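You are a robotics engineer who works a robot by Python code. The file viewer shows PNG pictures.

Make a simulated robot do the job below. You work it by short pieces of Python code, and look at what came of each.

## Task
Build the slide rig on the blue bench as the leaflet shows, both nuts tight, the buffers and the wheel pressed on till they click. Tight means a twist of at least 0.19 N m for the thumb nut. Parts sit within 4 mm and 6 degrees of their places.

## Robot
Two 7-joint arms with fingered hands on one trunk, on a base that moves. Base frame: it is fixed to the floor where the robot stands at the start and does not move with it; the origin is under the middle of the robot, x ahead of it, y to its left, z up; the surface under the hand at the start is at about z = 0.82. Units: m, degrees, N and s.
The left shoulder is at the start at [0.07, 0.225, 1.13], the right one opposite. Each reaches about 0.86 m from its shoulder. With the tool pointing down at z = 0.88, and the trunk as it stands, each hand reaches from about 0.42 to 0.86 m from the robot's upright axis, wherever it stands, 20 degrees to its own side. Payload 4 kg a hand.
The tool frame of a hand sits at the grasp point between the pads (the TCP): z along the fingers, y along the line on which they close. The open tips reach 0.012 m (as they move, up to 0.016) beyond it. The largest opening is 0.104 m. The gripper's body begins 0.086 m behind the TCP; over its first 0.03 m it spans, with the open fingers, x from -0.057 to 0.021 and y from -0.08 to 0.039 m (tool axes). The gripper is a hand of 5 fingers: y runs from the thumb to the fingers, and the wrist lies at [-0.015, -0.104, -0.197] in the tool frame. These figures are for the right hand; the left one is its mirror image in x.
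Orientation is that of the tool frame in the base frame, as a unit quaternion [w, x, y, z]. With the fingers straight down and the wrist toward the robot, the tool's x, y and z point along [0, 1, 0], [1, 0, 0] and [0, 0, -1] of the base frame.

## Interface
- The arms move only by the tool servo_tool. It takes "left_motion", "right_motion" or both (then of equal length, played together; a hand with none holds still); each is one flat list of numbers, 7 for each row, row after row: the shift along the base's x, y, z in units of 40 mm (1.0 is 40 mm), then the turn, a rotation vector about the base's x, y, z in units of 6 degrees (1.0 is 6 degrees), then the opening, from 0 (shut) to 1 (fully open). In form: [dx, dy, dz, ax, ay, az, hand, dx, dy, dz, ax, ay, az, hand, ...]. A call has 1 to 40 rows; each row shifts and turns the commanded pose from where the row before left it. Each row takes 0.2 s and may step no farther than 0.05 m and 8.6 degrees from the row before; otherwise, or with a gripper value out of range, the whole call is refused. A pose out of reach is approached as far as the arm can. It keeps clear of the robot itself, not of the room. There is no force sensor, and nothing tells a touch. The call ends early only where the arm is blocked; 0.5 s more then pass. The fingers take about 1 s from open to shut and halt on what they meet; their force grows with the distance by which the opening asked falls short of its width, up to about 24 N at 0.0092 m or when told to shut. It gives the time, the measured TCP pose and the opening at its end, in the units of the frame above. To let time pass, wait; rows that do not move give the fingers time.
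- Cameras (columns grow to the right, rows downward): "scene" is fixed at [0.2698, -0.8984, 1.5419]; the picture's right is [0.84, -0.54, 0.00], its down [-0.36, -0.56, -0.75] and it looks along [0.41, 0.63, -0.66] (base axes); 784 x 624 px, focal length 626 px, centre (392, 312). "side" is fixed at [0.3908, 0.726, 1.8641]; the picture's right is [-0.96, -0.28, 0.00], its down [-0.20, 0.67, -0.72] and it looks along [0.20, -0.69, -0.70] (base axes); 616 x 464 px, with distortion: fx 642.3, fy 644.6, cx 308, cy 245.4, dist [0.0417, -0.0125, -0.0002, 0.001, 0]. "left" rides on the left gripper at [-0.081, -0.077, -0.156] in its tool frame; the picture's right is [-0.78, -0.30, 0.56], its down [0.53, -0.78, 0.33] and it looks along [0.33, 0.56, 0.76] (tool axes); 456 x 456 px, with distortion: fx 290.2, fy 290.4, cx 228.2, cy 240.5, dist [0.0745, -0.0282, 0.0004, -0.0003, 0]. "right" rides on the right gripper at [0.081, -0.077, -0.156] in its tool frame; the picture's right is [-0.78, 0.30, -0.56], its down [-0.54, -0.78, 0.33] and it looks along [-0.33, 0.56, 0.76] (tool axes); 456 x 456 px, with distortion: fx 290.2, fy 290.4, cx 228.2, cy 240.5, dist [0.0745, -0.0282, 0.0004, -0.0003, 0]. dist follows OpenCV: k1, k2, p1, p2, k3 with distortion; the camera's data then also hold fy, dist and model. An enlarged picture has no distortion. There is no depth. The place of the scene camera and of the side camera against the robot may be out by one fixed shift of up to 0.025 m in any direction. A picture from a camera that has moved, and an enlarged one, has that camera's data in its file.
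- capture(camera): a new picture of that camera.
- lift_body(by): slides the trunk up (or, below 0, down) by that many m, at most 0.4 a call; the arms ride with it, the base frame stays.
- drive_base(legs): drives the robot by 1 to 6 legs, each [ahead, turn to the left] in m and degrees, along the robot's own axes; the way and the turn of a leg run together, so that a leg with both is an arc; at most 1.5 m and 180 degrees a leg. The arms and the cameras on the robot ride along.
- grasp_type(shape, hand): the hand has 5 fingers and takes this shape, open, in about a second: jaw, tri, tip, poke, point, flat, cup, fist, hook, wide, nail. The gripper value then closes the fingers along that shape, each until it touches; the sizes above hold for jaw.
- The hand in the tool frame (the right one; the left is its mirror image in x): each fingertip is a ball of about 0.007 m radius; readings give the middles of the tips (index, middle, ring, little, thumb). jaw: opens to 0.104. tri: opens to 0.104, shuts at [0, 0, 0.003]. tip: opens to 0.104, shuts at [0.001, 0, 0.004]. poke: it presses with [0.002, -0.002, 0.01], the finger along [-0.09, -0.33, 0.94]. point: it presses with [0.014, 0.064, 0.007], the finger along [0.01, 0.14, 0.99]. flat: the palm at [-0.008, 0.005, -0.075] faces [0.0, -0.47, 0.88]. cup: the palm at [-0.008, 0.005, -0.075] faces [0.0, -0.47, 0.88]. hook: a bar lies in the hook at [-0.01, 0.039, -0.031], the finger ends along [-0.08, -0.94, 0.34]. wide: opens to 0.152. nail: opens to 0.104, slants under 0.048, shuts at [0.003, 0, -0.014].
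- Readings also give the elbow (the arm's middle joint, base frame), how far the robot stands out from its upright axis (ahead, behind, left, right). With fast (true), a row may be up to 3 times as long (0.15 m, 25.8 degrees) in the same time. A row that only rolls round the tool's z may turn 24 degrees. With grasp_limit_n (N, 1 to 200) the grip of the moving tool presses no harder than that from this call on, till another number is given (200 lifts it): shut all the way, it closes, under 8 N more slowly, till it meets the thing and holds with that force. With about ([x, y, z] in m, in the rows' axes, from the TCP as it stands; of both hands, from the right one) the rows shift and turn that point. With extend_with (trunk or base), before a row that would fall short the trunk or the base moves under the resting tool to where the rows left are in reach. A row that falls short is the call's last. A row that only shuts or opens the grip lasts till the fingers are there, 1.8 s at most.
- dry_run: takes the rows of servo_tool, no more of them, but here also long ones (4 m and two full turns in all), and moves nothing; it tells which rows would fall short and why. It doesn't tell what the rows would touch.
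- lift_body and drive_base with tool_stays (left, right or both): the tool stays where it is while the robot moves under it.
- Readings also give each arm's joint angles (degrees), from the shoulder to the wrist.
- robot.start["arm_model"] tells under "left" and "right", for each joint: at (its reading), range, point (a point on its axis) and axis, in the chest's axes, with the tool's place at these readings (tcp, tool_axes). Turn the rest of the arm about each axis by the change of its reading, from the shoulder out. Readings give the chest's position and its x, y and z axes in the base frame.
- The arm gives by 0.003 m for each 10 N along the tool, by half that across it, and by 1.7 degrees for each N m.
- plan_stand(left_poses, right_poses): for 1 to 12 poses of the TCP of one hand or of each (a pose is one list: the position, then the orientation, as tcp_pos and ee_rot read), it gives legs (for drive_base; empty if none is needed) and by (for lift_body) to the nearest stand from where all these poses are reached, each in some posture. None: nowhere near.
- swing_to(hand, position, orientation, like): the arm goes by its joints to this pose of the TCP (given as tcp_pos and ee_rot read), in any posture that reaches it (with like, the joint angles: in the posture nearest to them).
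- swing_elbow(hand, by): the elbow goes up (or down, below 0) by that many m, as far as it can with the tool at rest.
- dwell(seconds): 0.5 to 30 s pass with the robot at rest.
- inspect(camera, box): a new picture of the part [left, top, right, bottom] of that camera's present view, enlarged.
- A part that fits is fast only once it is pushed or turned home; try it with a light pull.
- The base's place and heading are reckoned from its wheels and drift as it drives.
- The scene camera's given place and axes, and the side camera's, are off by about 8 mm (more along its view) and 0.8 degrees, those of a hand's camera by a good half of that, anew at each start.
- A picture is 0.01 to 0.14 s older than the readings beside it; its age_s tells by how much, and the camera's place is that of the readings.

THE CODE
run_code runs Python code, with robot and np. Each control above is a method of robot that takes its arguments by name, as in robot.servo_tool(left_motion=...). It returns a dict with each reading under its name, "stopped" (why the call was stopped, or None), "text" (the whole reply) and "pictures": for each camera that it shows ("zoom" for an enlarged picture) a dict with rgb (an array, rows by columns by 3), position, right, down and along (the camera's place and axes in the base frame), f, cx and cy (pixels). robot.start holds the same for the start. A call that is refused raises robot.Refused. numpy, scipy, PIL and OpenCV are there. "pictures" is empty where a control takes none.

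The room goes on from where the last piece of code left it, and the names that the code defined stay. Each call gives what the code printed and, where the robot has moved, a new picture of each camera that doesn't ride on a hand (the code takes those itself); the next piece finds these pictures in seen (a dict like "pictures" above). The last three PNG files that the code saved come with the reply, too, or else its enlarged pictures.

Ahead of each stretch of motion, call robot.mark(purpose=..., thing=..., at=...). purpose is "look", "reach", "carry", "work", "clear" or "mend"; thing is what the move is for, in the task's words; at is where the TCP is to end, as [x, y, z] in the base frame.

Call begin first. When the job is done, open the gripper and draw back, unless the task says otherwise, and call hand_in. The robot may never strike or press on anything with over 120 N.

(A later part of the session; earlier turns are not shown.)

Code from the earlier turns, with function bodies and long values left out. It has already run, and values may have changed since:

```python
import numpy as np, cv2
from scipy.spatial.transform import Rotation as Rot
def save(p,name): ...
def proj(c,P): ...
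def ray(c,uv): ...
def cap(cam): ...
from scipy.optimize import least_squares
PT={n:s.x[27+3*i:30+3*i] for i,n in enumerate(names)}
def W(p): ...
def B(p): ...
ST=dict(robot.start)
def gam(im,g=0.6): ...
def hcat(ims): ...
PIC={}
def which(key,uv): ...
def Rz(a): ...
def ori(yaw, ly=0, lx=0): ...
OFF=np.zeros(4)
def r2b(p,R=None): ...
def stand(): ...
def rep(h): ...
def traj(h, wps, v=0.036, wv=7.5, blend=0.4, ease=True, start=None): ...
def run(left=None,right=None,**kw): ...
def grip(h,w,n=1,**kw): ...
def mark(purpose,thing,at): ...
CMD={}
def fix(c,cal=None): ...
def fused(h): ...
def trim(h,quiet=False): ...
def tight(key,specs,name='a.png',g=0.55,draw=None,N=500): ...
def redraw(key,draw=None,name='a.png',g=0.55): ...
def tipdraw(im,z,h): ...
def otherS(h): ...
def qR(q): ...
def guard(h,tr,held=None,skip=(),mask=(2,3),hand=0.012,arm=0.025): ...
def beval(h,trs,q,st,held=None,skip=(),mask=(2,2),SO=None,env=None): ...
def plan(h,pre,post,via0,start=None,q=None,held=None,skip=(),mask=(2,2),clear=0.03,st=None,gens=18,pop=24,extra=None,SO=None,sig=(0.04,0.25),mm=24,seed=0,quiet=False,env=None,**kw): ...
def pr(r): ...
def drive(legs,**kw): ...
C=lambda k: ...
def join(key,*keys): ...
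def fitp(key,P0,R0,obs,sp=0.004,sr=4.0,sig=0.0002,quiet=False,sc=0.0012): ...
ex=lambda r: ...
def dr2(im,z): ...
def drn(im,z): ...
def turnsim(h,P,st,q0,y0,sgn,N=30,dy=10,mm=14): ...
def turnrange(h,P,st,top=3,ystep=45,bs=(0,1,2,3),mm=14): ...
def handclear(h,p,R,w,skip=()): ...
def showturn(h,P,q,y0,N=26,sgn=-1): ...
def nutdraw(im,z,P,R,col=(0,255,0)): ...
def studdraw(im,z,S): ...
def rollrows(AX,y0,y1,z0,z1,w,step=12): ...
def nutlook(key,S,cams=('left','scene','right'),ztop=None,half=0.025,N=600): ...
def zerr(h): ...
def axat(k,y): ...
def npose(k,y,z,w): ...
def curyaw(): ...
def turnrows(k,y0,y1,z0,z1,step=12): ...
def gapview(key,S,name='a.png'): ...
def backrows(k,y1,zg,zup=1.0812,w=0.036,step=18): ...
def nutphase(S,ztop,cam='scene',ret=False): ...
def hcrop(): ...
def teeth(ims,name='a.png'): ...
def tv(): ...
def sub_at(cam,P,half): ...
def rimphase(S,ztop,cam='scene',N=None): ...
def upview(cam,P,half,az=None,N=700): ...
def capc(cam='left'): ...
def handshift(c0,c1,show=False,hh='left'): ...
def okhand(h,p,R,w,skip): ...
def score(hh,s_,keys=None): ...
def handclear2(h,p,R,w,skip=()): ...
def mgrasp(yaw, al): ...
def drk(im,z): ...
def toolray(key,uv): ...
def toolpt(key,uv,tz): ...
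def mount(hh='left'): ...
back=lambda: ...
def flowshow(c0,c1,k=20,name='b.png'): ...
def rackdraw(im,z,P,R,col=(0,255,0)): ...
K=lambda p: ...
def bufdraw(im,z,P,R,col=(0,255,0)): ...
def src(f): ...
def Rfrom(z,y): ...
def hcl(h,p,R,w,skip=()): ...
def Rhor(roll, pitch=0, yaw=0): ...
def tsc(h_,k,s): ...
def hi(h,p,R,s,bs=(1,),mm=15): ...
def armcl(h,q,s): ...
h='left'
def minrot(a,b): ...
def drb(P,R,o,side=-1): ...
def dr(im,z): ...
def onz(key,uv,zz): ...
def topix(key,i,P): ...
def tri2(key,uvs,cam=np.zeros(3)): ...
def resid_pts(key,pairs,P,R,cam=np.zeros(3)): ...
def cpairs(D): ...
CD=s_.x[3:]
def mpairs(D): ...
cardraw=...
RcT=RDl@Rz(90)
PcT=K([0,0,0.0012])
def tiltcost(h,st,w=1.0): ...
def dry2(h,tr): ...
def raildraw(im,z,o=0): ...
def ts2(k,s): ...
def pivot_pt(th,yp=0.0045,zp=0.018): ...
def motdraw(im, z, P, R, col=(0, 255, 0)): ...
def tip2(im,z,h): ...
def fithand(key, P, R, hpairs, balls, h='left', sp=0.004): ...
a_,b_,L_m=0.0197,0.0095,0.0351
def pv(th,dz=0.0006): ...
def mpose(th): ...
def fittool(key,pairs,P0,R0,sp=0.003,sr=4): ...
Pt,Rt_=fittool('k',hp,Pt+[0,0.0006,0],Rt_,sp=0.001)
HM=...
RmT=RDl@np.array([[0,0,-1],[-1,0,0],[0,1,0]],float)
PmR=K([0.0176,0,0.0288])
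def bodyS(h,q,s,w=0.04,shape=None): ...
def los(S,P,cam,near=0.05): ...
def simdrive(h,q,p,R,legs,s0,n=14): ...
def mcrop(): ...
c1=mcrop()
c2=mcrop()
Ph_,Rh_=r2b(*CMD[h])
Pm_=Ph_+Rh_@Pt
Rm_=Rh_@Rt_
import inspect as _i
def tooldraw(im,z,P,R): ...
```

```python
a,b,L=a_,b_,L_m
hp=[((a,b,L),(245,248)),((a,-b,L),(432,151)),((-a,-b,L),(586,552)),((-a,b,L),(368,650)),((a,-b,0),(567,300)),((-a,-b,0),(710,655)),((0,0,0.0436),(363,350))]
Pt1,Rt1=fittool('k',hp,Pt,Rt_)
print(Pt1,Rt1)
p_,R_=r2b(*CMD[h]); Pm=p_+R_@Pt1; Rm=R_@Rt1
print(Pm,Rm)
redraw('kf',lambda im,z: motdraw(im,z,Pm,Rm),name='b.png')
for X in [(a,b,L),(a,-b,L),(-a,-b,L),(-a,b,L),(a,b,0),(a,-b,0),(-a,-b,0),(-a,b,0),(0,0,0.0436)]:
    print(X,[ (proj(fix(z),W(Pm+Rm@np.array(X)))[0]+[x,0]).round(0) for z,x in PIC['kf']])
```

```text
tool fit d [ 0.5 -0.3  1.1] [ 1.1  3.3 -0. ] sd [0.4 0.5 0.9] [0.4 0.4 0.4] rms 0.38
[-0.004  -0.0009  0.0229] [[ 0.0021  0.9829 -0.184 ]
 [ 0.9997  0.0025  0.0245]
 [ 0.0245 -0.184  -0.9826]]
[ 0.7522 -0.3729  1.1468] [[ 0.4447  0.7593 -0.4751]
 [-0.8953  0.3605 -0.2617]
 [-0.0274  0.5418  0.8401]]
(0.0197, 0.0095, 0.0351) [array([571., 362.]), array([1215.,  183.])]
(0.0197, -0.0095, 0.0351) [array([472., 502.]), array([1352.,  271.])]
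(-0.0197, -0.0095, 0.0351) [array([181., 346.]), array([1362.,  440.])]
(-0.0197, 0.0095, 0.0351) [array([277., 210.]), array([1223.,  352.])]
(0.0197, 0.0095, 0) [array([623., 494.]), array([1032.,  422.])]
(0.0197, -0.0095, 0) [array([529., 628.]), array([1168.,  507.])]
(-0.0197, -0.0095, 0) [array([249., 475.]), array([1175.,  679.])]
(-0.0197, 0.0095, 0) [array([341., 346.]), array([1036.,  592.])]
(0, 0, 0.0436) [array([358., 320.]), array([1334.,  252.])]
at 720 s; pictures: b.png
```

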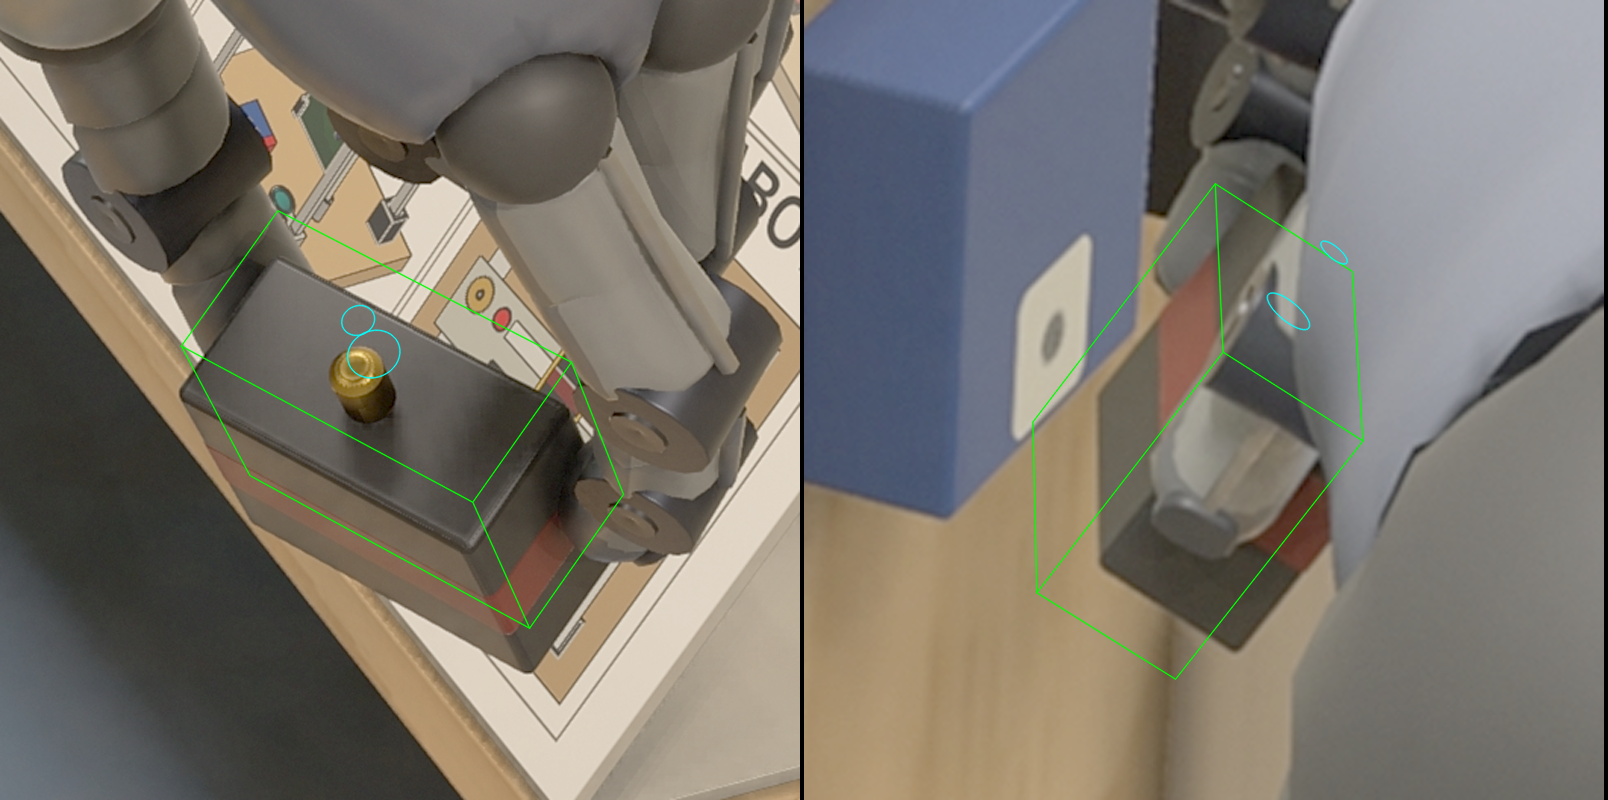

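```python
obs=[('p',(a,b,L),(567,407)),('p',(a,-b,L),(468,551)),('p',(-a,-b,L),(179,394)),('p',(-a,b,L),(276,258)),('p',(a,-b,0),(529,674)),('p',(-a,-b,0),(250,523)),('p',(0,0,0.0436),(356,364)),
     ('p',(a,b,0),(1098,394)),('p',(-a,b,0),(1101,566)),('p',(-a,-b,0),(1238,653))]
Pm2,Rm2=fitp('kf',Pm,Rm,obs,sp=0.01)
redraw('kf',lambda im,z: motdraw(im,z,Pm2,Rm2),name='b.png')
print((Pm2+Rm2@[0,0,0.0175]-(Pm+Rm@[0,0,0.0175]))*1000)
# left cam on the post
z,u=which('k2',(268,361)); cf=fix(z); c=B(cf['position']); d=B(cf['position']+ray(cf,u))-c; d/=np.linalg.norm(d)
Pp=np.array([0.7105,-0.4376,1.057]); print('cam',c,d,'post - ray',(Pp-(c+d*((Pp-c)@d)))*1000)
```

```text
fit [ 0.748  -0.381   1.1471] d mm [-4.2 -8.1  0.4] deg [-0.4 -0.5 -0.5] sd [0.1 0.1 0.1] [0.2 0.2 0.2] cams [0. 0. 0. 0. 0. 0.] 
  res [-0.   0.3  0.1 -0.2  0.1  0.1 -0.1 -0.3 -0.1 -0.2 -0.3 -0.   0.1  0.4  0.1 -0.1 -0.1  0.   0.3 -0.1 -0.2  0.1  0.1  0.1 -0.  -0.1  0.   0.  -0.1  0.1]
[-4.3696 -7.9463  0.3189]
cam [ 0.5957 -0.3642  1.2826] [ 0.451  -0.2587 -0.8542] post - ray [-3.9991 -5.2129 -0.5327]
at 720 s; pictures: b.png
```

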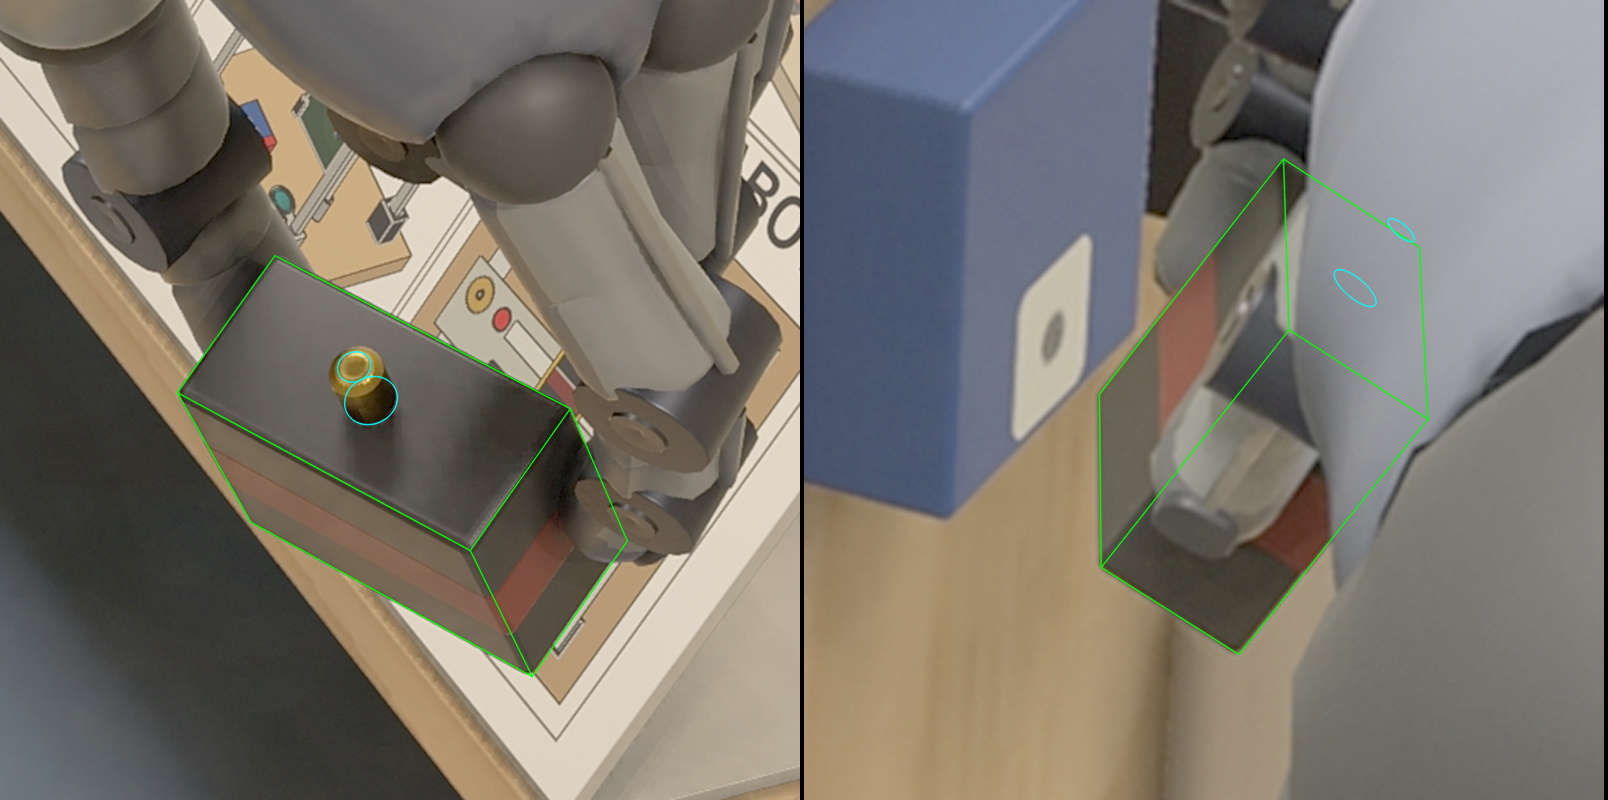

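```python
print(OFF, stand()); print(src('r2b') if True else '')
pa=r2b(*CMD[h])[0]
o0=OFF.copy()
# bench = Rz(yaw)@base + OFF[:3] ?
print(B(np.array([0.5,0,1.0])) if False else '', Rz(OFF[3])@CMD[h][0]+OFF[:3], pa)
```

```text
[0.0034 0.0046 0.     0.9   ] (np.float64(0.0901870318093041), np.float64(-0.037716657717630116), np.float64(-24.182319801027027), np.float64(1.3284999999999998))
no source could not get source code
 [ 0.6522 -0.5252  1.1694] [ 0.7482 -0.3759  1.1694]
at 720 s; pictures: none, as the robot has not moved
```

```python
import dis
dis.dis(r2b)
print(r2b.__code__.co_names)
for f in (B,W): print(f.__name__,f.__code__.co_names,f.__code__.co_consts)
```

```text
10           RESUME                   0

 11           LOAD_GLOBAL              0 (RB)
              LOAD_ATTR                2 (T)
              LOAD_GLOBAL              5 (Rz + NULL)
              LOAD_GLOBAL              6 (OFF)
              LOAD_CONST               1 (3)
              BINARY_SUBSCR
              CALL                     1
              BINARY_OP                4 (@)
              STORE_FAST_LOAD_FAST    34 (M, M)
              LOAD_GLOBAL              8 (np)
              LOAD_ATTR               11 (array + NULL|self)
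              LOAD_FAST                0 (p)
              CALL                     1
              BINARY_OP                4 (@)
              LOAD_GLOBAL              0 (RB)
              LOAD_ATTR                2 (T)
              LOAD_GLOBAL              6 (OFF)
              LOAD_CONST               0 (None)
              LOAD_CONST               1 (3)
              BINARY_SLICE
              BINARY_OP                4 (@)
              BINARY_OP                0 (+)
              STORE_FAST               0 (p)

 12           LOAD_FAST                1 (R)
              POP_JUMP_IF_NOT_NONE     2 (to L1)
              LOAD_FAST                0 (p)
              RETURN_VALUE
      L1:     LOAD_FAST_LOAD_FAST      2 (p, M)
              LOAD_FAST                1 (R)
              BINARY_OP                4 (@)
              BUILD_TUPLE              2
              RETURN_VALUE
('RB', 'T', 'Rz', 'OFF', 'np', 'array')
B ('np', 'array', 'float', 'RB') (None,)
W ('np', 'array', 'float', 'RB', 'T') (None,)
at 720 s; pictures: none, as the robot has not moved
```

```python
OFF[:3]+=W([-0.0042,-0.0072,0])
st=stand(); print(st)
z=robot.capture(camera='right')['pictures']['right']
save(cv2.resize(gam(z['rgb'],0.6),(912,912)),'a.png')
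z2=robot.capture(camera='scene')['pictures']['scene']; save(gam(z2['rgb'],0.7),'b.png')
z3=robot.capture(camera='left')['pictures']['left']; save(cv2.resize(gam(z3['rgb'],0.6),(912,912)),'c.png')
```

```text
(np.float64(0.0859870318093041), np.float64(-0.044916657717630114), np.float64(-24.182319801027027), np.float64(1.3284999999999998))
at 720 s; pictures: a.png, b.png, c.png
```

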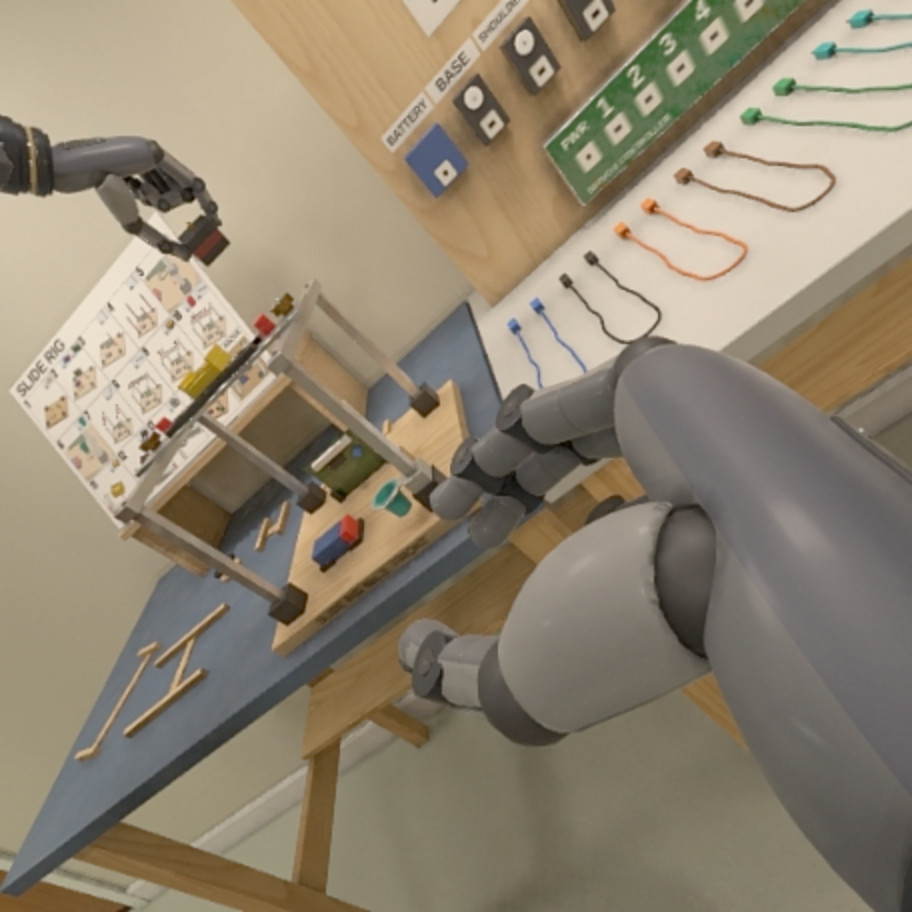

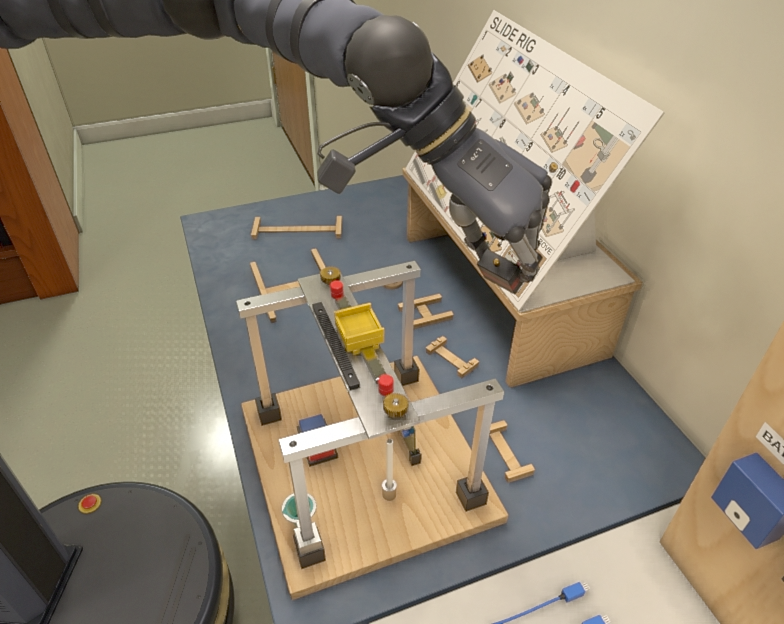

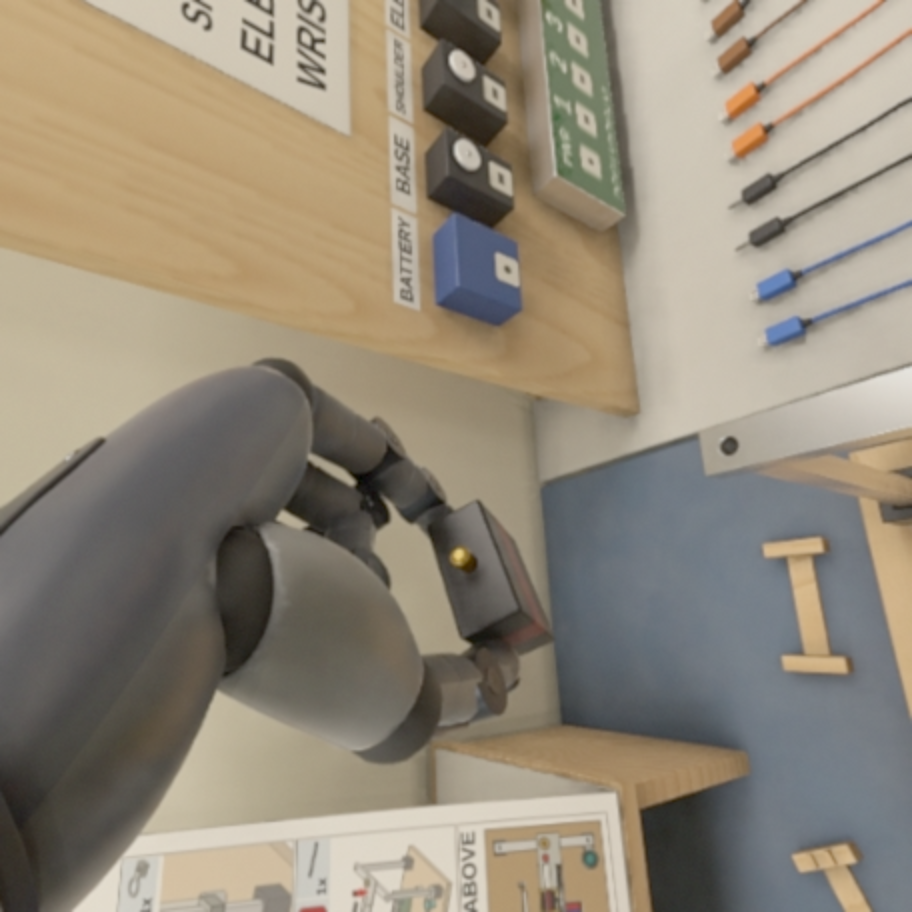

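```python
Pt,Rt_=Pt1,Rt1
RhT=RmT@Rt_.T; phT=PmR-RhT@Pt
print(phT,RhT,RmT,PmR)
print('ori diff',np.degrees(Rot.from_matrix(RhT@ori(-90,-79).T).as_rotvec()))
print(HM.round(4))
# held spheres anew
pts=[(x,y,z,0.0095) for x in (-0.0105,0,0.0105) for y in (0,) for z in (0.0095,0.0256)]+[(x,y,z,0.002) for x in (-0.018,0.018) for y in (-0.0075,0.0075) for z in (0.002,0.033)]+[(0,0,0.041,0.003)]
HM=np.array([list(Pt+Rt_@np.array(p[:3]))+[p[3]] for p in pts])
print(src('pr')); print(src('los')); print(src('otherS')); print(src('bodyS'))
print(np.degrees(qR(h)) if callable(qR) else qR)
```

```text
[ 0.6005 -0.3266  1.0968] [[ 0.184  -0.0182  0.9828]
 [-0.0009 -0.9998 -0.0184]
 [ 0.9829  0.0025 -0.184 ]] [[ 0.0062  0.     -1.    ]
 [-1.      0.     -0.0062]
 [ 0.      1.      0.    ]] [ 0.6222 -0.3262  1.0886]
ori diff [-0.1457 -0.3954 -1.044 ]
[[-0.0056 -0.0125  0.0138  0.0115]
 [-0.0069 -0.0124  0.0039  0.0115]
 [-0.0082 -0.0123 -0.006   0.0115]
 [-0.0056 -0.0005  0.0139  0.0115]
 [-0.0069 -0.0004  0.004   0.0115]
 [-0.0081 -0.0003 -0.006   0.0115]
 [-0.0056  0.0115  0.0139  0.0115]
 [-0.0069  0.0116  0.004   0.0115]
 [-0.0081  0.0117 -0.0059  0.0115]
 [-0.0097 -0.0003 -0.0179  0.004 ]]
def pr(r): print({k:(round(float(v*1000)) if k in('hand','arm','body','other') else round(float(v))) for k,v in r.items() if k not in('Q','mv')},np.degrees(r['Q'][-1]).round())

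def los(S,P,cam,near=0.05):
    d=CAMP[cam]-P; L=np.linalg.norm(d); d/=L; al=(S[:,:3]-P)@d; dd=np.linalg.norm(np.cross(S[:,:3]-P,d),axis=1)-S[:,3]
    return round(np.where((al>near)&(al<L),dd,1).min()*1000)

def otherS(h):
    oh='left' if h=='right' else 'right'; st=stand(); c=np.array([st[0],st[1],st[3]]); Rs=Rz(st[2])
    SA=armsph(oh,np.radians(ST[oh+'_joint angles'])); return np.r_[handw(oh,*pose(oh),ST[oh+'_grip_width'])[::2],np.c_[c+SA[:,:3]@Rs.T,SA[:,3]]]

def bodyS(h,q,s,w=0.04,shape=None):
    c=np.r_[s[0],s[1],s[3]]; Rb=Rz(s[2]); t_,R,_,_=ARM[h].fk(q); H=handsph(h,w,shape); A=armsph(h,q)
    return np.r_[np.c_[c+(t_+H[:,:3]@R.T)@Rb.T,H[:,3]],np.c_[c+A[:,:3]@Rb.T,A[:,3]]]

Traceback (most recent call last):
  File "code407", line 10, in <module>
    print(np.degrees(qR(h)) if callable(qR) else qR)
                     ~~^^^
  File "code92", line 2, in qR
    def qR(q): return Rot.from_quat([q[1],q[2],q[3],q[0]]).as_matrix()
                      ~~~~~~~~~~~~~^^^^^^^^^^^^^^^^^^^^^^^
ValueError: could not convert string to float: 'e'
at 720 s; pictures: none, as the robot has not moved
```

```python
q=np.radians(ST['left_joint angles'])
wps=[(phT+[0.012,-0.003,0.058],Rz(-1)@ori(-88,-63),0.0,1),(phT+[0,0,0.032],RhT,0.0,0.8),(phT+[0,0,0.016],RhT,0.0,0.5)]
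tr=traj(h,wps)
print(len(tr))
r=beval(h,[tr],q,st,held=HM,skip=(),mask=(0,0),SO=otherS(h))[0]; pr(r)
for k,(p,R,w) in enumerate(tr):
    print(k,p.round(4),round(handclear2(h,p,R,0.04,())[0]*1000,1) if isinstance(handclear2(h,p,R,0.04,()),tuple) else handclear2(h,p,R,0.04,()), np.degrees(r['Q'][k]).round(), r['mv'][k].round())
print(dry2(h,tr))
```

```text
12
{'m': 23, 'mend': 23, 'hand': 7, 'arm': 80, 'body': 80, 'other': 371, 'travel': 249, 'jump': 11, 'n': 12, 'e': 0} [  93.    4. -124.  105.   -0.  -83.   40.]
0 [ 0.7417 -0.3822  1.1692] 80:PFL [ 95.  -1. -94.  49.  68. -57.   9.] 22.0
1 [ 0.7295 -0.3772  1.1678] 80:PFL [ 95.   2. -96.  58.  63. -57.  14.] 25.0
2 [ 0.7106 -0.3695  1.1657] 80:PFL [ 97.   6. -99.  69.  56. -57.  20.] 29.0
3 [ 0.6911 -0.3616  1.1636] 80:PFL [  98.    8. -102.   78.   48.  -59.   26.] 31.0
4 [ 0.6717 -0.3537  1.1614] 75:carrR [  99.    9. -105.   86.   41.  -61.   29.] 32.0
5 [ 0.6523 -0.3458  1.1592] 66:carrR [  99.   10. -107.   94.   33.  -64.   32.] 33.0
6 [ 0.6329 -0.3379  1.157 ] 61:carrR [ 100.   10. -110.  100.   27.  -67.   34.] 33.0
7 [ 0.6164 -0.3314  1.153 ] 56:carrR [  99.   10. -113.  105.   20.  -71.   35.] 33.0
8 [ 0.6077 -0.3284  1.1442] 47:carrR [  98.    8. -117.  107.   12.  -76.   37.] 30.0
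9 [ 0.6029 -0.3272  1.1312] 34:carrR [  96.    6. -121.  106.    4.  -81.   38.] 26.0
10 [ 0.6007 -0.3266  1.1171] 20:carrR [  94.    4. -124.  105.    0.  -83.   39.] 23.0
11 [ 0.6005 -0.3266  1.1128] 16:carrR [  93.    4. -124.  105.   -0.  -83.   40.] 23.0
every row is in reach
at 720 s; pictures: scene, side
```

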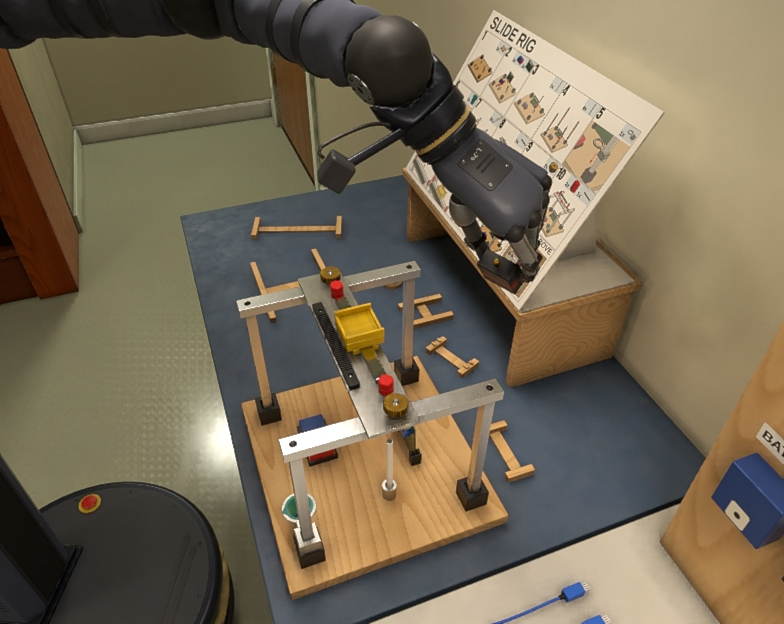

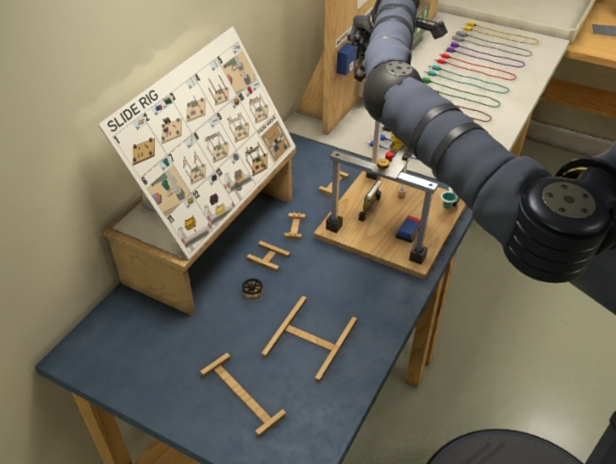

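```python
mark('carry','motor',phT)
run(left=tr); trim(h)
Pk=K([0,0,0.035])
p_,R_=r2b(*CMD[h]); Pm=p_+R_@Pt; Rm=R_@Rt_
tight('m1',[('scene',Pk,0.05),('left',Pk,0.045)],name='a.png',N=800)
tight('m1r',[('right',Pk,0.06),('side',Pk,0.06)],name='b.png',N=700)
join('m1a','m1','m1r')
def dd(im,z):
    motdraw(im,z,Pm,Rm); cardraw(im,z,PcT,RcT,(255,0,255))
redraw('m1',dd,name='c.png')
rep(h)
```

```text
left t=722.6 tcp [ 0.5991 -0.3257  1.1117] err mm [-1.4  0.9 -1.1] deg [-0.2  -0.09 -0.22] w 0.0342 q [86.7, 7.9, -117.0, 104.8, -5.5, -82.6, 31.4] el [0.552 0.022 1.3  ]
left reading-cmd [-0.6  0.9 -0.2] [-0.2  -0.09 -0.22]
left t=722.6 tcp [ 0.5991 -0.3257  1.1117] err mm [-1.1  0.5 -1. ] deg [-0.1  -0.05 -0.11] w 0.0342 q [86.7, 7.9, -117.0, 104.8, -5.5, -82.6, 31.4] el [0.552 0.022 1.3  ]
at 723 s; pictures: scene, side, a.png, b.png, c.png
```

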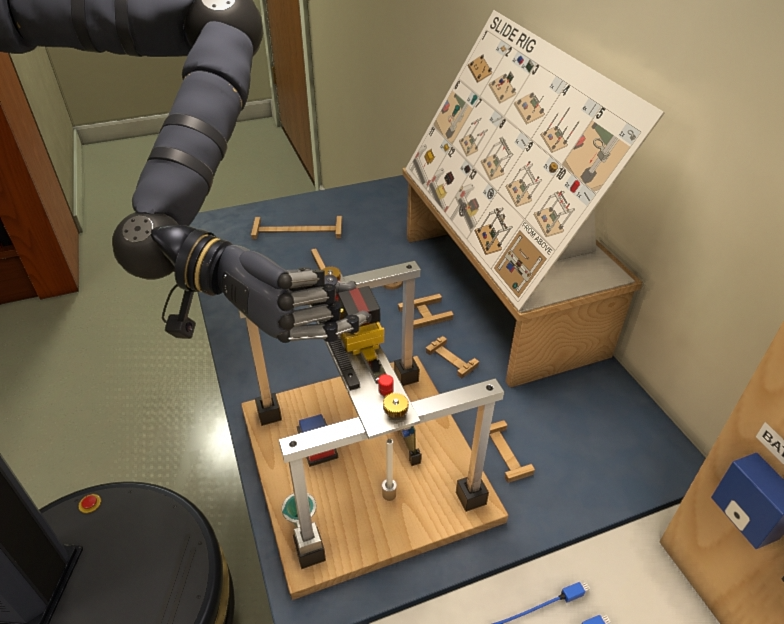

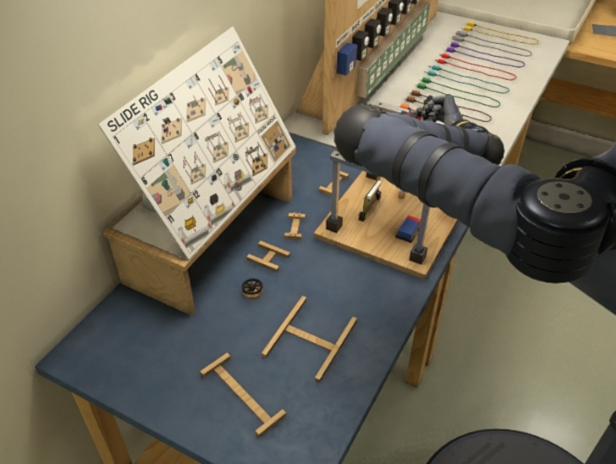

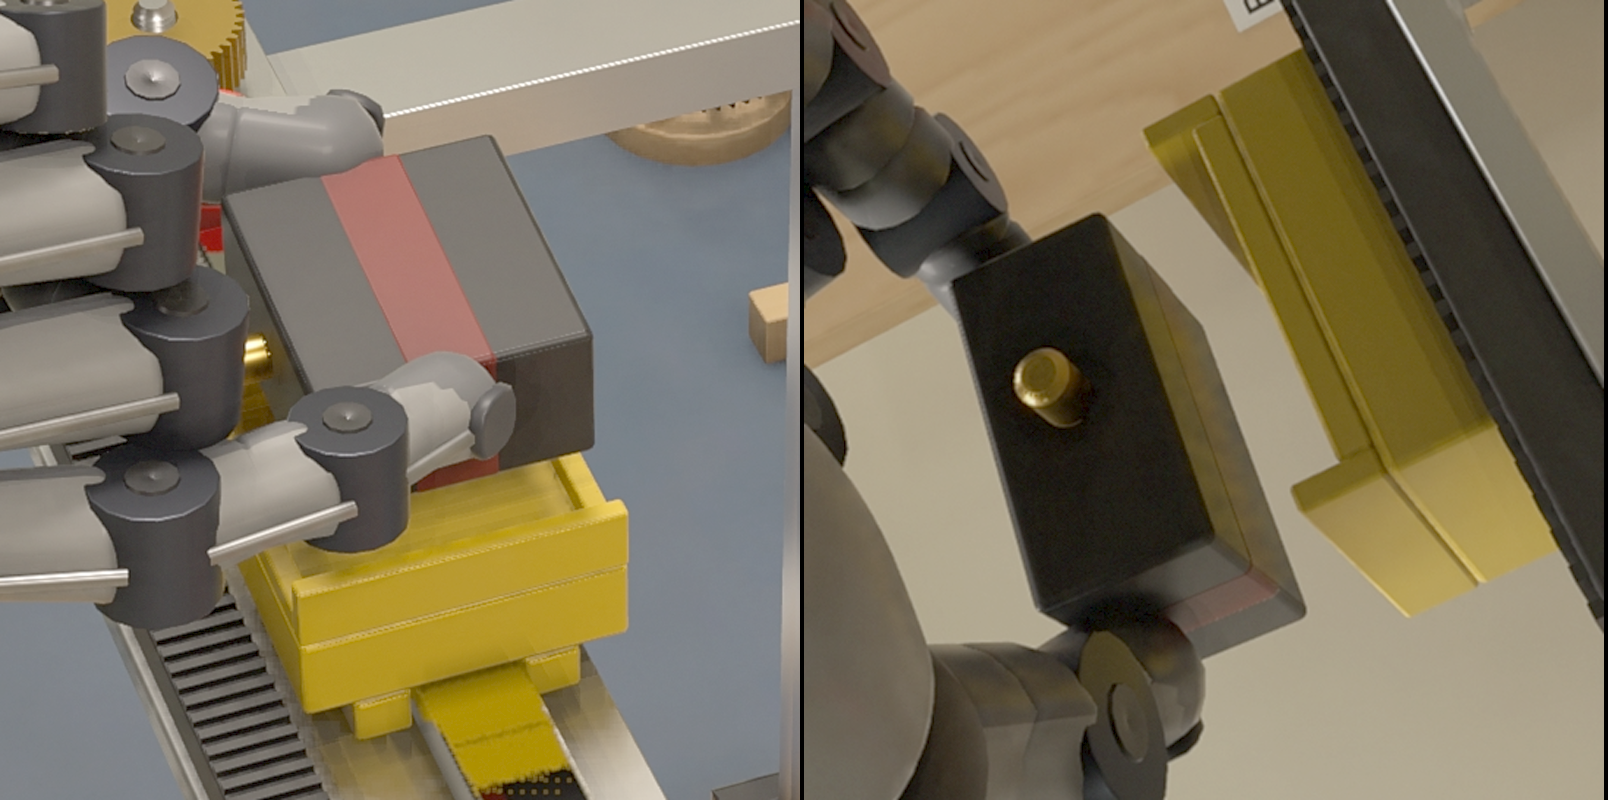

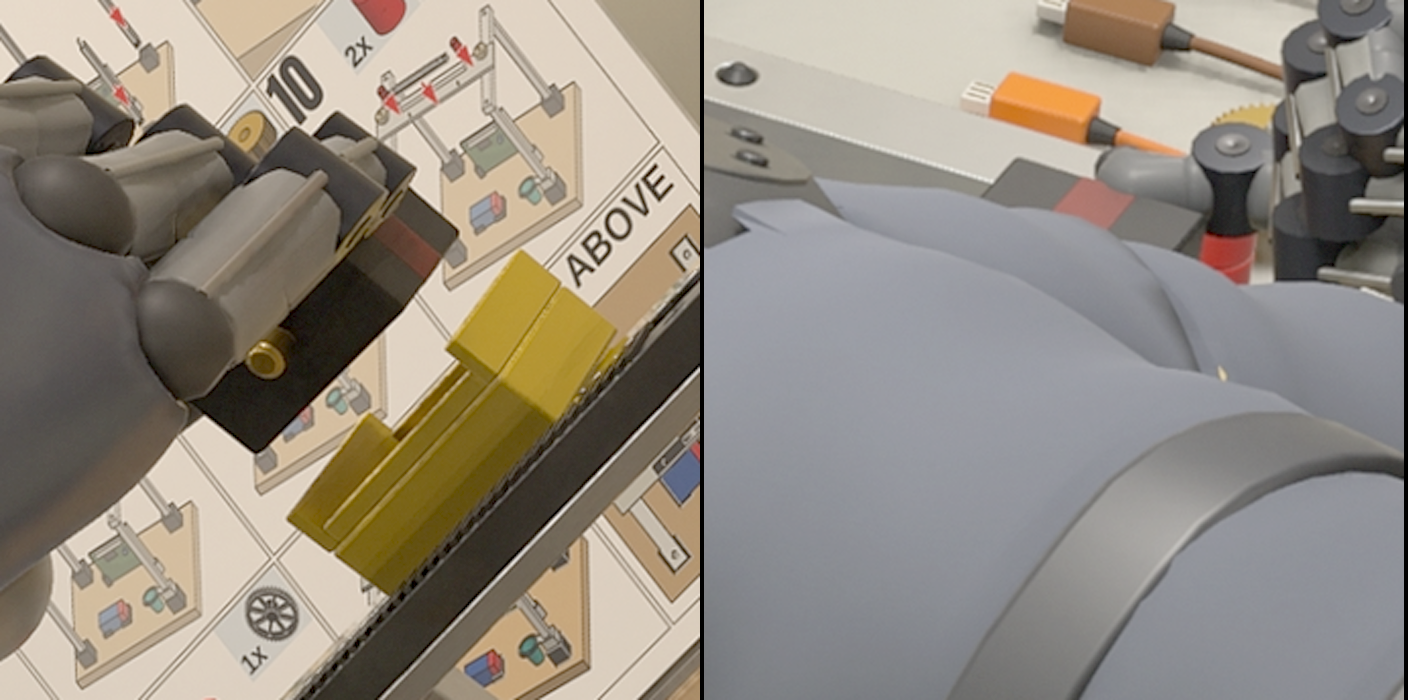

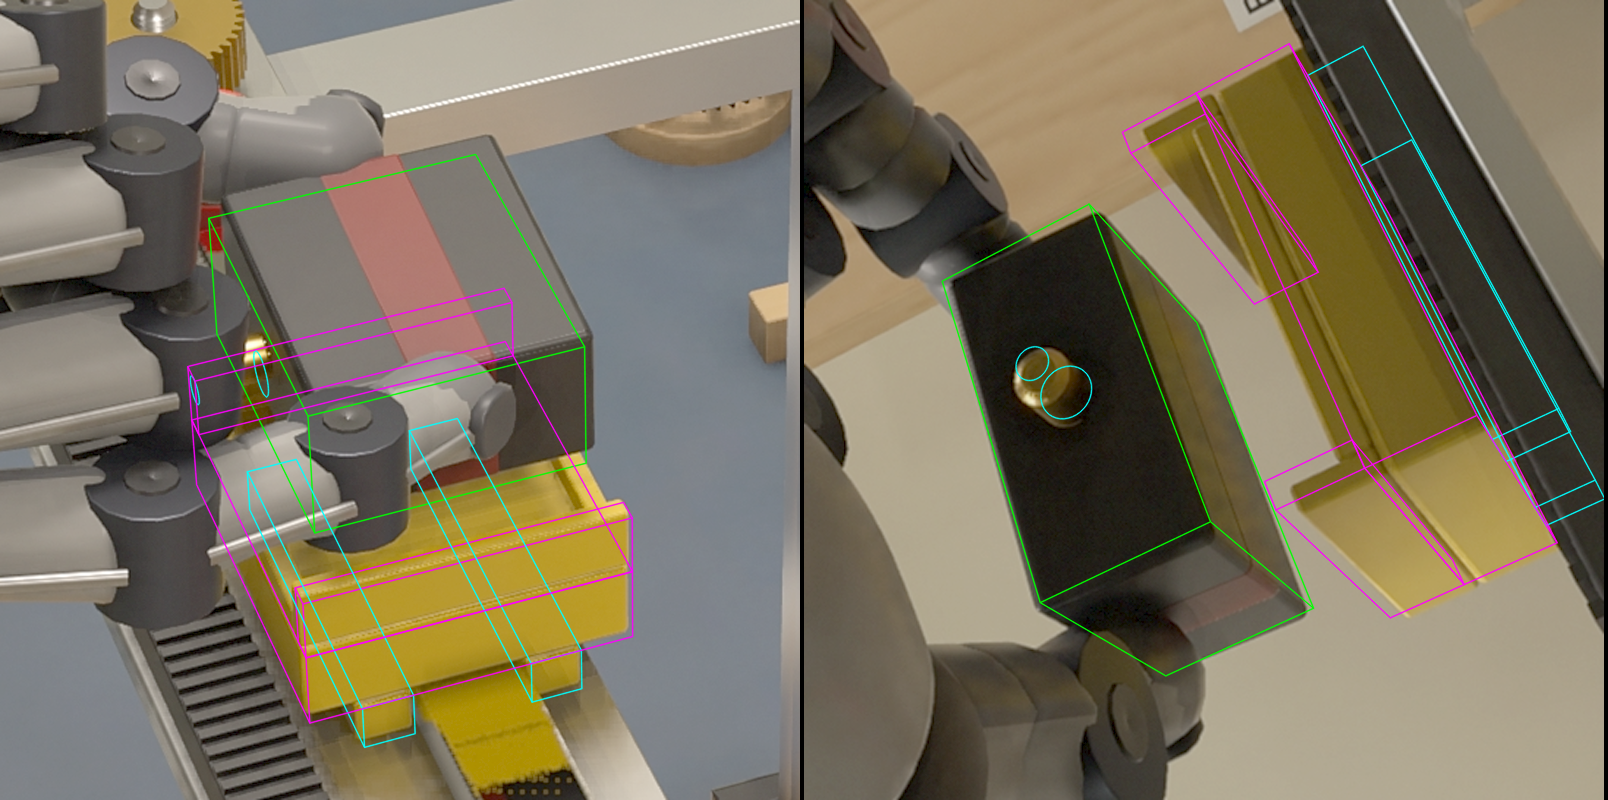

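```python
print(np.array(CD).round(4),RcT.round(3),PcT)
ca,cb,ct,h1,h2,h3,h4=CD[:7]
for X in [(sx*ca,sy*cb,zz) for sx in (1,-1) for sy in (1,-1) for zz in (h1,h2,h4)]:
    print(np.round(X,4),[ (proj(fix(z),W(PcT+RcT@np.array(X)))[0]+[x,0]).round(0) for z,x in PIC['m1a'][:3]])
for X in [(a,b,L),(a,-b,L),(-a,-b,L),(-a,b,L),(a,b,0),(a,-b,0),(-a,-b,0),(-a,b,0),(0,0,0.0436)]:
    print(X,[ (proj(fix(z),W(Pm+Rm@np.array(X)))[0]+[x,0]).round(0) for z,x in PIC['m1a']])
print([x for z,x in PIC['m1a']])
```

```text
[0.0234 0.0214 0.003  0.0068 0.0181 0.0218 0.0272 0.0077 0.0144 0.008  0.0147 0.0025] [[-0.006 -1.     0.   ]
 [ 1.    -0.006  0.   ]
 [ 0.     0.     1.   ]] [ 0.605  -0.3264  1.0608]
[0.0234 0.0214 0.0068] [array([196., 484.]), array([1476.,  415.]), array([1981.,  595.])]
[0.0234 0.0214 0.0181] [array([191., 420.]), array([1364.,  468.]), array([1923.,  551.])]
[0.0234 0.0214 0.0272] [array([187., 366.]), array([1276.,  509.]), array([1875.,  515.])]
[ 0.0234 -0.0214  0.0068] [array([506., 405.]), array([1557.,  542.]), array([2048.,  494.])]
[ 0.0234 -0.0214  0.0181] [array([505., 341.]), array([1464.,  584.]), array([1994.,  452.])]
[ 0.0234 -0.0214  0.0272] [array([504., 288.]), array([1390.,  617.]), array([1950.,  417.])]
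[-0.0234  0.0214  0.0068] [array([309., 723.]), array([1289.,   43.]), array([2149.,  417.])]
[-0.0234  0.0214  0.0181] [array([306., 657.]), array([1196.,   93.]), array([2092.,  371.])]
[-0.0234  0.0214  0.0272] [array([302., 604.]), array([1122.,  132.]), array([2044.,  333.])]
[-0.0234 -0.0214  0.0068] [array([632., 636.]), array([1388.,  213.]), array([2209.,  324.])]
[-0.0234 -0.0214  0.0181] [array([632., 571.]), array([1309.,  253.]), array([2155.,  280.])]
[-0.0234 -0.0214  0.0272] [array([632., 517.]), array([1246.,  285.]), array([2111.,  243.])]
(0.0197, 0.0095, 0.0351) [array([308., 416.]), array([942., 281.]), array([1896.,  232.]), array([2816.,  226.])]
(0.0197, -0.0095, 0.0351) [array([314., 532.]), array([1089.,  204.]), array([1997.,  313.]), array([2803.,  321.])]
(-0.0197, -0.0095, 0.0351) [array([216., 334.]), array([1210.,  521.]), array([1856.,  468.]), array([2717.,  437.])]
(-0.0197, 0.0095, 0.0351) [array([208., 218.]), array([1040.,  602.]), array([1755.,  391.]), array([2730.,  342.])]
(0.0197, 0.0095, 0) [array([584., 346.]), array([1066.,  387.]), array([1959.,  161.]), array([2624.,  172.])]
(0.0197, -0.0095, 0) [array([586., 463.]), array([1196.,  322.]), array([2055.,  239.]), array([2613.,  266.])]
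(-0.0197, -0.0095, 0) [array([479., 269.]), array([1313.,  608.]), array([1919.,  388.]), array([2524.,  381.])]
(-0.0197, 0.0095, 0) [array([475., 154.]), array([1165.,  675.]), array([1823.,  314.]), array([2535.,  286.])]
(0, 0, 0.0436) [array([194., 390.]), array([1032.,  363.]), array([1860.,  372.]), array([2814.,  345.])]
[0, 804, 1608, 2312]
at 723 s; pictures: none, as the robot has not moved
```

```python
def fit2(key,objs,sc=0.002,sig=0.0002,quiet=False):
    # objs: list of (P0,R0,obs,sp,sr); shared camera shifts for left, right, side
    LL=[]
    for P0,R0,obs,sp,sr in objs:
        L_=[]
        for o in obs:
            n={'p':2,'l':3,'c':4,'y':4}[o[0]]
            for uv in o[n:]:
                z,u=which(key,uv); cf=fix(z); d=B(cf['position']+ray(cf,u))-B(cf['position']); L_.append((o[0],o[1:n],B(cf['position']),d/np.linalg.norm(d),{'left':0,'right':3,'side':6}.get(z['cam'])))
        LL.append(L_)
    n0=6*len(objs)
    def f(x):
        r=[];pri=[]
        for i,(P0,R0,obs,sp,sr) in enumerate(objs):
            y=x[6*i:6*i+6]; P=P0+y[:3]; R=Rot.from_rotvec(y[3:]).as_matrix()@R0; pri+=list(y[:3]/sp)+list(y[3:]/np.radians(sr))
            for t,a_0,c,d,k in LL[i]:
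                if k is not None: c=c+x[n0+k:n0+k+3]
                c=R.T@(c-P); d=R.T@d; wgt=0.6 if k in(3,6) else 1
                if t=='p': r+=list(np.cross(np.array(a_0[0])-c,d)*wgt)
                elif t=='l': n=np.cross(np.array(a_0[1],float)-a_0[0],d); r.append(wgt*(np.array(a_0[0])-c)@n/np.linalg.norm(n))
                elif t=='y': n=np.cross(np.array(a_0[1],float),d); r.append(wgt*(abs((np.array(a_0[0])-c)@n/np.linalg.norm(n))-a_0[2]))
                else:
                    n=np.array(a_0[1],float); X=c+d*((np.array(a_0[0])-c)@n)/(d@n)-a_0[0]; rr=np.linalg.norm(X); tg=np.cross(n,X/rr); m=np.cross(tg,d); m/=np.linalg.norm(m); r.append(wgt*(rr-a_0[2])*abs(m@X/rr))
        f.n=len(r)
        return np.r_[np.array(r)/sig,pri,x[n0:n0+3]/sc,x[n0+3:n0+6]/(2*sc),x[n0+6:]/0.0007]
    s=least_squares(f,np.zeros(n0+9),x_scale=([0.001]*3+[0.02]*3)*len(objs)+[0.001]*9); Cv=np.linalg.inv(s.jac.T@s.jac); sd=np.sqrt(np.diag(Cv)); out=[]
    for i,(P0,R0,obs,sp,sr) in enumerate(objs):
        y=s.x[6*i:6*i+6]; out.append((P0+y[:3],Rot.from_rotvec(y[3:]).as_matrix()@R0))
        if not quiet: print('obj',i,out[-1][0].round(4),'d',(y[:3]*1000).round(1),np.degrees(y[3:]).round(1),'sd',(sd[6*i:6*i+3]*1000).round(1),np.degrees(sd[6*i+3:6*i+6]).round(1))
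    fit2.cam={'left':s.x[n0:n0+3],'right':s.x[n0+3:n0+6],'side':s.x[n0+6:],'scene':np.zeros(3)}
    if not quiet: print('cams',(s.x[n0:]*1000).round(1),'\n res',(s.fun[:f.n]*sig*1000).round(1))
    return out
o=1608
om=[('p',(-a,b,0),(492,133)),('p',(a,b,0),(593,331)),('p',(a,-b,0),(597,448)),('p',(-a,b,L),(220,196)),
    ('p',(a,b,L),(950,282)),('p',(a,-b,L),(1103,209)),('p',(-a,-b,L),(1215,535)),('p',(-a,b,L),(1036,611)),('p',(-a,-b,0),(1309,615)),('p',(a,-b,0),(1205,324)),('p',(0,0,0.0436),(1045,374)),
    ('p',(a,-b,0),(o+461,231)),('p',(-a,-b,L),(o+256,455)),('p',(0,0,0.0436),(o+264,359))]
oc=[('p',(-ca,cb,h1),(305,715)),('p',(-ca,cb,h2),(301,648)),('p',(-ca,cb,h4),(298,593)),('p',(-ca,-cb,h1),(628,631)),('p',(-ca,-cb,h2),(628,565)),('p',(-ca,-cb,h4),(628,510)),
    ('p',(ca,cb,h1),(1492,422)),('p',(ca,cb,h2),(1391,471)),('p',(ca,cb,h4),(1302,515)),('p',(ca,-cb,h2),(1481,585)),('p',(ca,-cb,h4),(1409,618)),('p',(-ca,cb,h1),(1301,48)),('p',(-ca,cb,h2),(1218,92)),('p',(-ca,cb,h4),(1142,130)),
    ('p',(ca,cb,h2),(o+333,552)),('p',(ca,cb,h4),(o+286,519)),('p',(-ca,cb,h1),(o+550,420)),('p',(-ca,cb,h2),(o+492,380)),('p',(-ca,-cb,h4),(o+521,248)),('p',(-ca,-cb,h2),(o+561,286)),('p',(-ca,-cb,h1),(o+617,329))]
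(Pm2,Rm2),(Pc2,Rc2)=fit2('m1a',[(Pm,Rm,om,0.004,5),(PcT,RcT,oc,0.001,0.5)])
def dd(im,z):
    s=fit2.cam[z['cam']]; motdraw(im,z,Pm2-s,Rm2); cardraw(im,z,Pc2-s,Rc2,(255,0,255))
redraw('m1',dd,name='a.png'); redraw('m1r',dd,name='b.png')
cm=Pm2+Rm2@[0,0,L/2]
print('motor centre in carriage frame (x=v,y=-u,z)',(Rc2.T@(cm-Pc2)*1000).round(2),'rot err deg',np.degrees(Rot.from_matrix(Rm2@(Rc2@RcT.T@RmT).T).as_rotvec()).round(2))
```

```text
obj 0 [ 0.6235 -0.3262  1.1074] d [ 1.6 -0.4  2.8] [ 2.1 -0.7 -1. ] sd [0.2 0.6 0.5] [0.2 0.2 0.2]
obj 1 [ 0.6049 -0.3254  1.0613] d [-0.   1.   0.6] [ 0.   0.3 -0.6] sd [0.2 0.5 0.5] [0.1 0.1 0.2]
cams [-0.5  0.2  2.3 -4.7 -0.3  3.   0.   0.   0. ] 
 res [ 0.1 -0.1  0.1  0.   0.2 -0.5  0.1 -0.1  0.1 -0.1  0.1  0.   0.2 -0.1  0.1 -0.2 -0.2 -0.2 -0.2  0.  -0.1  0.6  0.   0.2 -0.  -0.1 -0.  -0.3 -0.  -0.2 -0.3  0.3 -0.1 -0.  -0.2  0.   0.   0.1 -0.
  0.2 -0.2 -0.1  0.   0.3 -0.1 -0.   0.  -0.  -0.  -0.1 -0.   0.1  0.1  0.   0.  -0.   0.  -0.  -0.1  0.  -0.7  0.3 -0.1  0.3 -0.1  0.   0.3 -0.1  0.2 -0.2  0.1  0.  -0.   0.   0.1 -0.6  0.5  0.
  0.4 -0.3  0.   0.3 -0.2 -0.2  0.1  0.1 -0.3  0.2  0.1 -0.1 -0.4 -0.2  0.1 -0.1 -0.1  0.6  0.2  0.1 -0.2  0.   0.   0.2  0.2  0.1 -0.1]
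motor centre in carriage frame (x=v,y=-u,z) [-0.49 -0.83 45.82] rot err deg [ 1.96 -0.97 -0.56]
at 723 s; pictures: a.png, b.png
```

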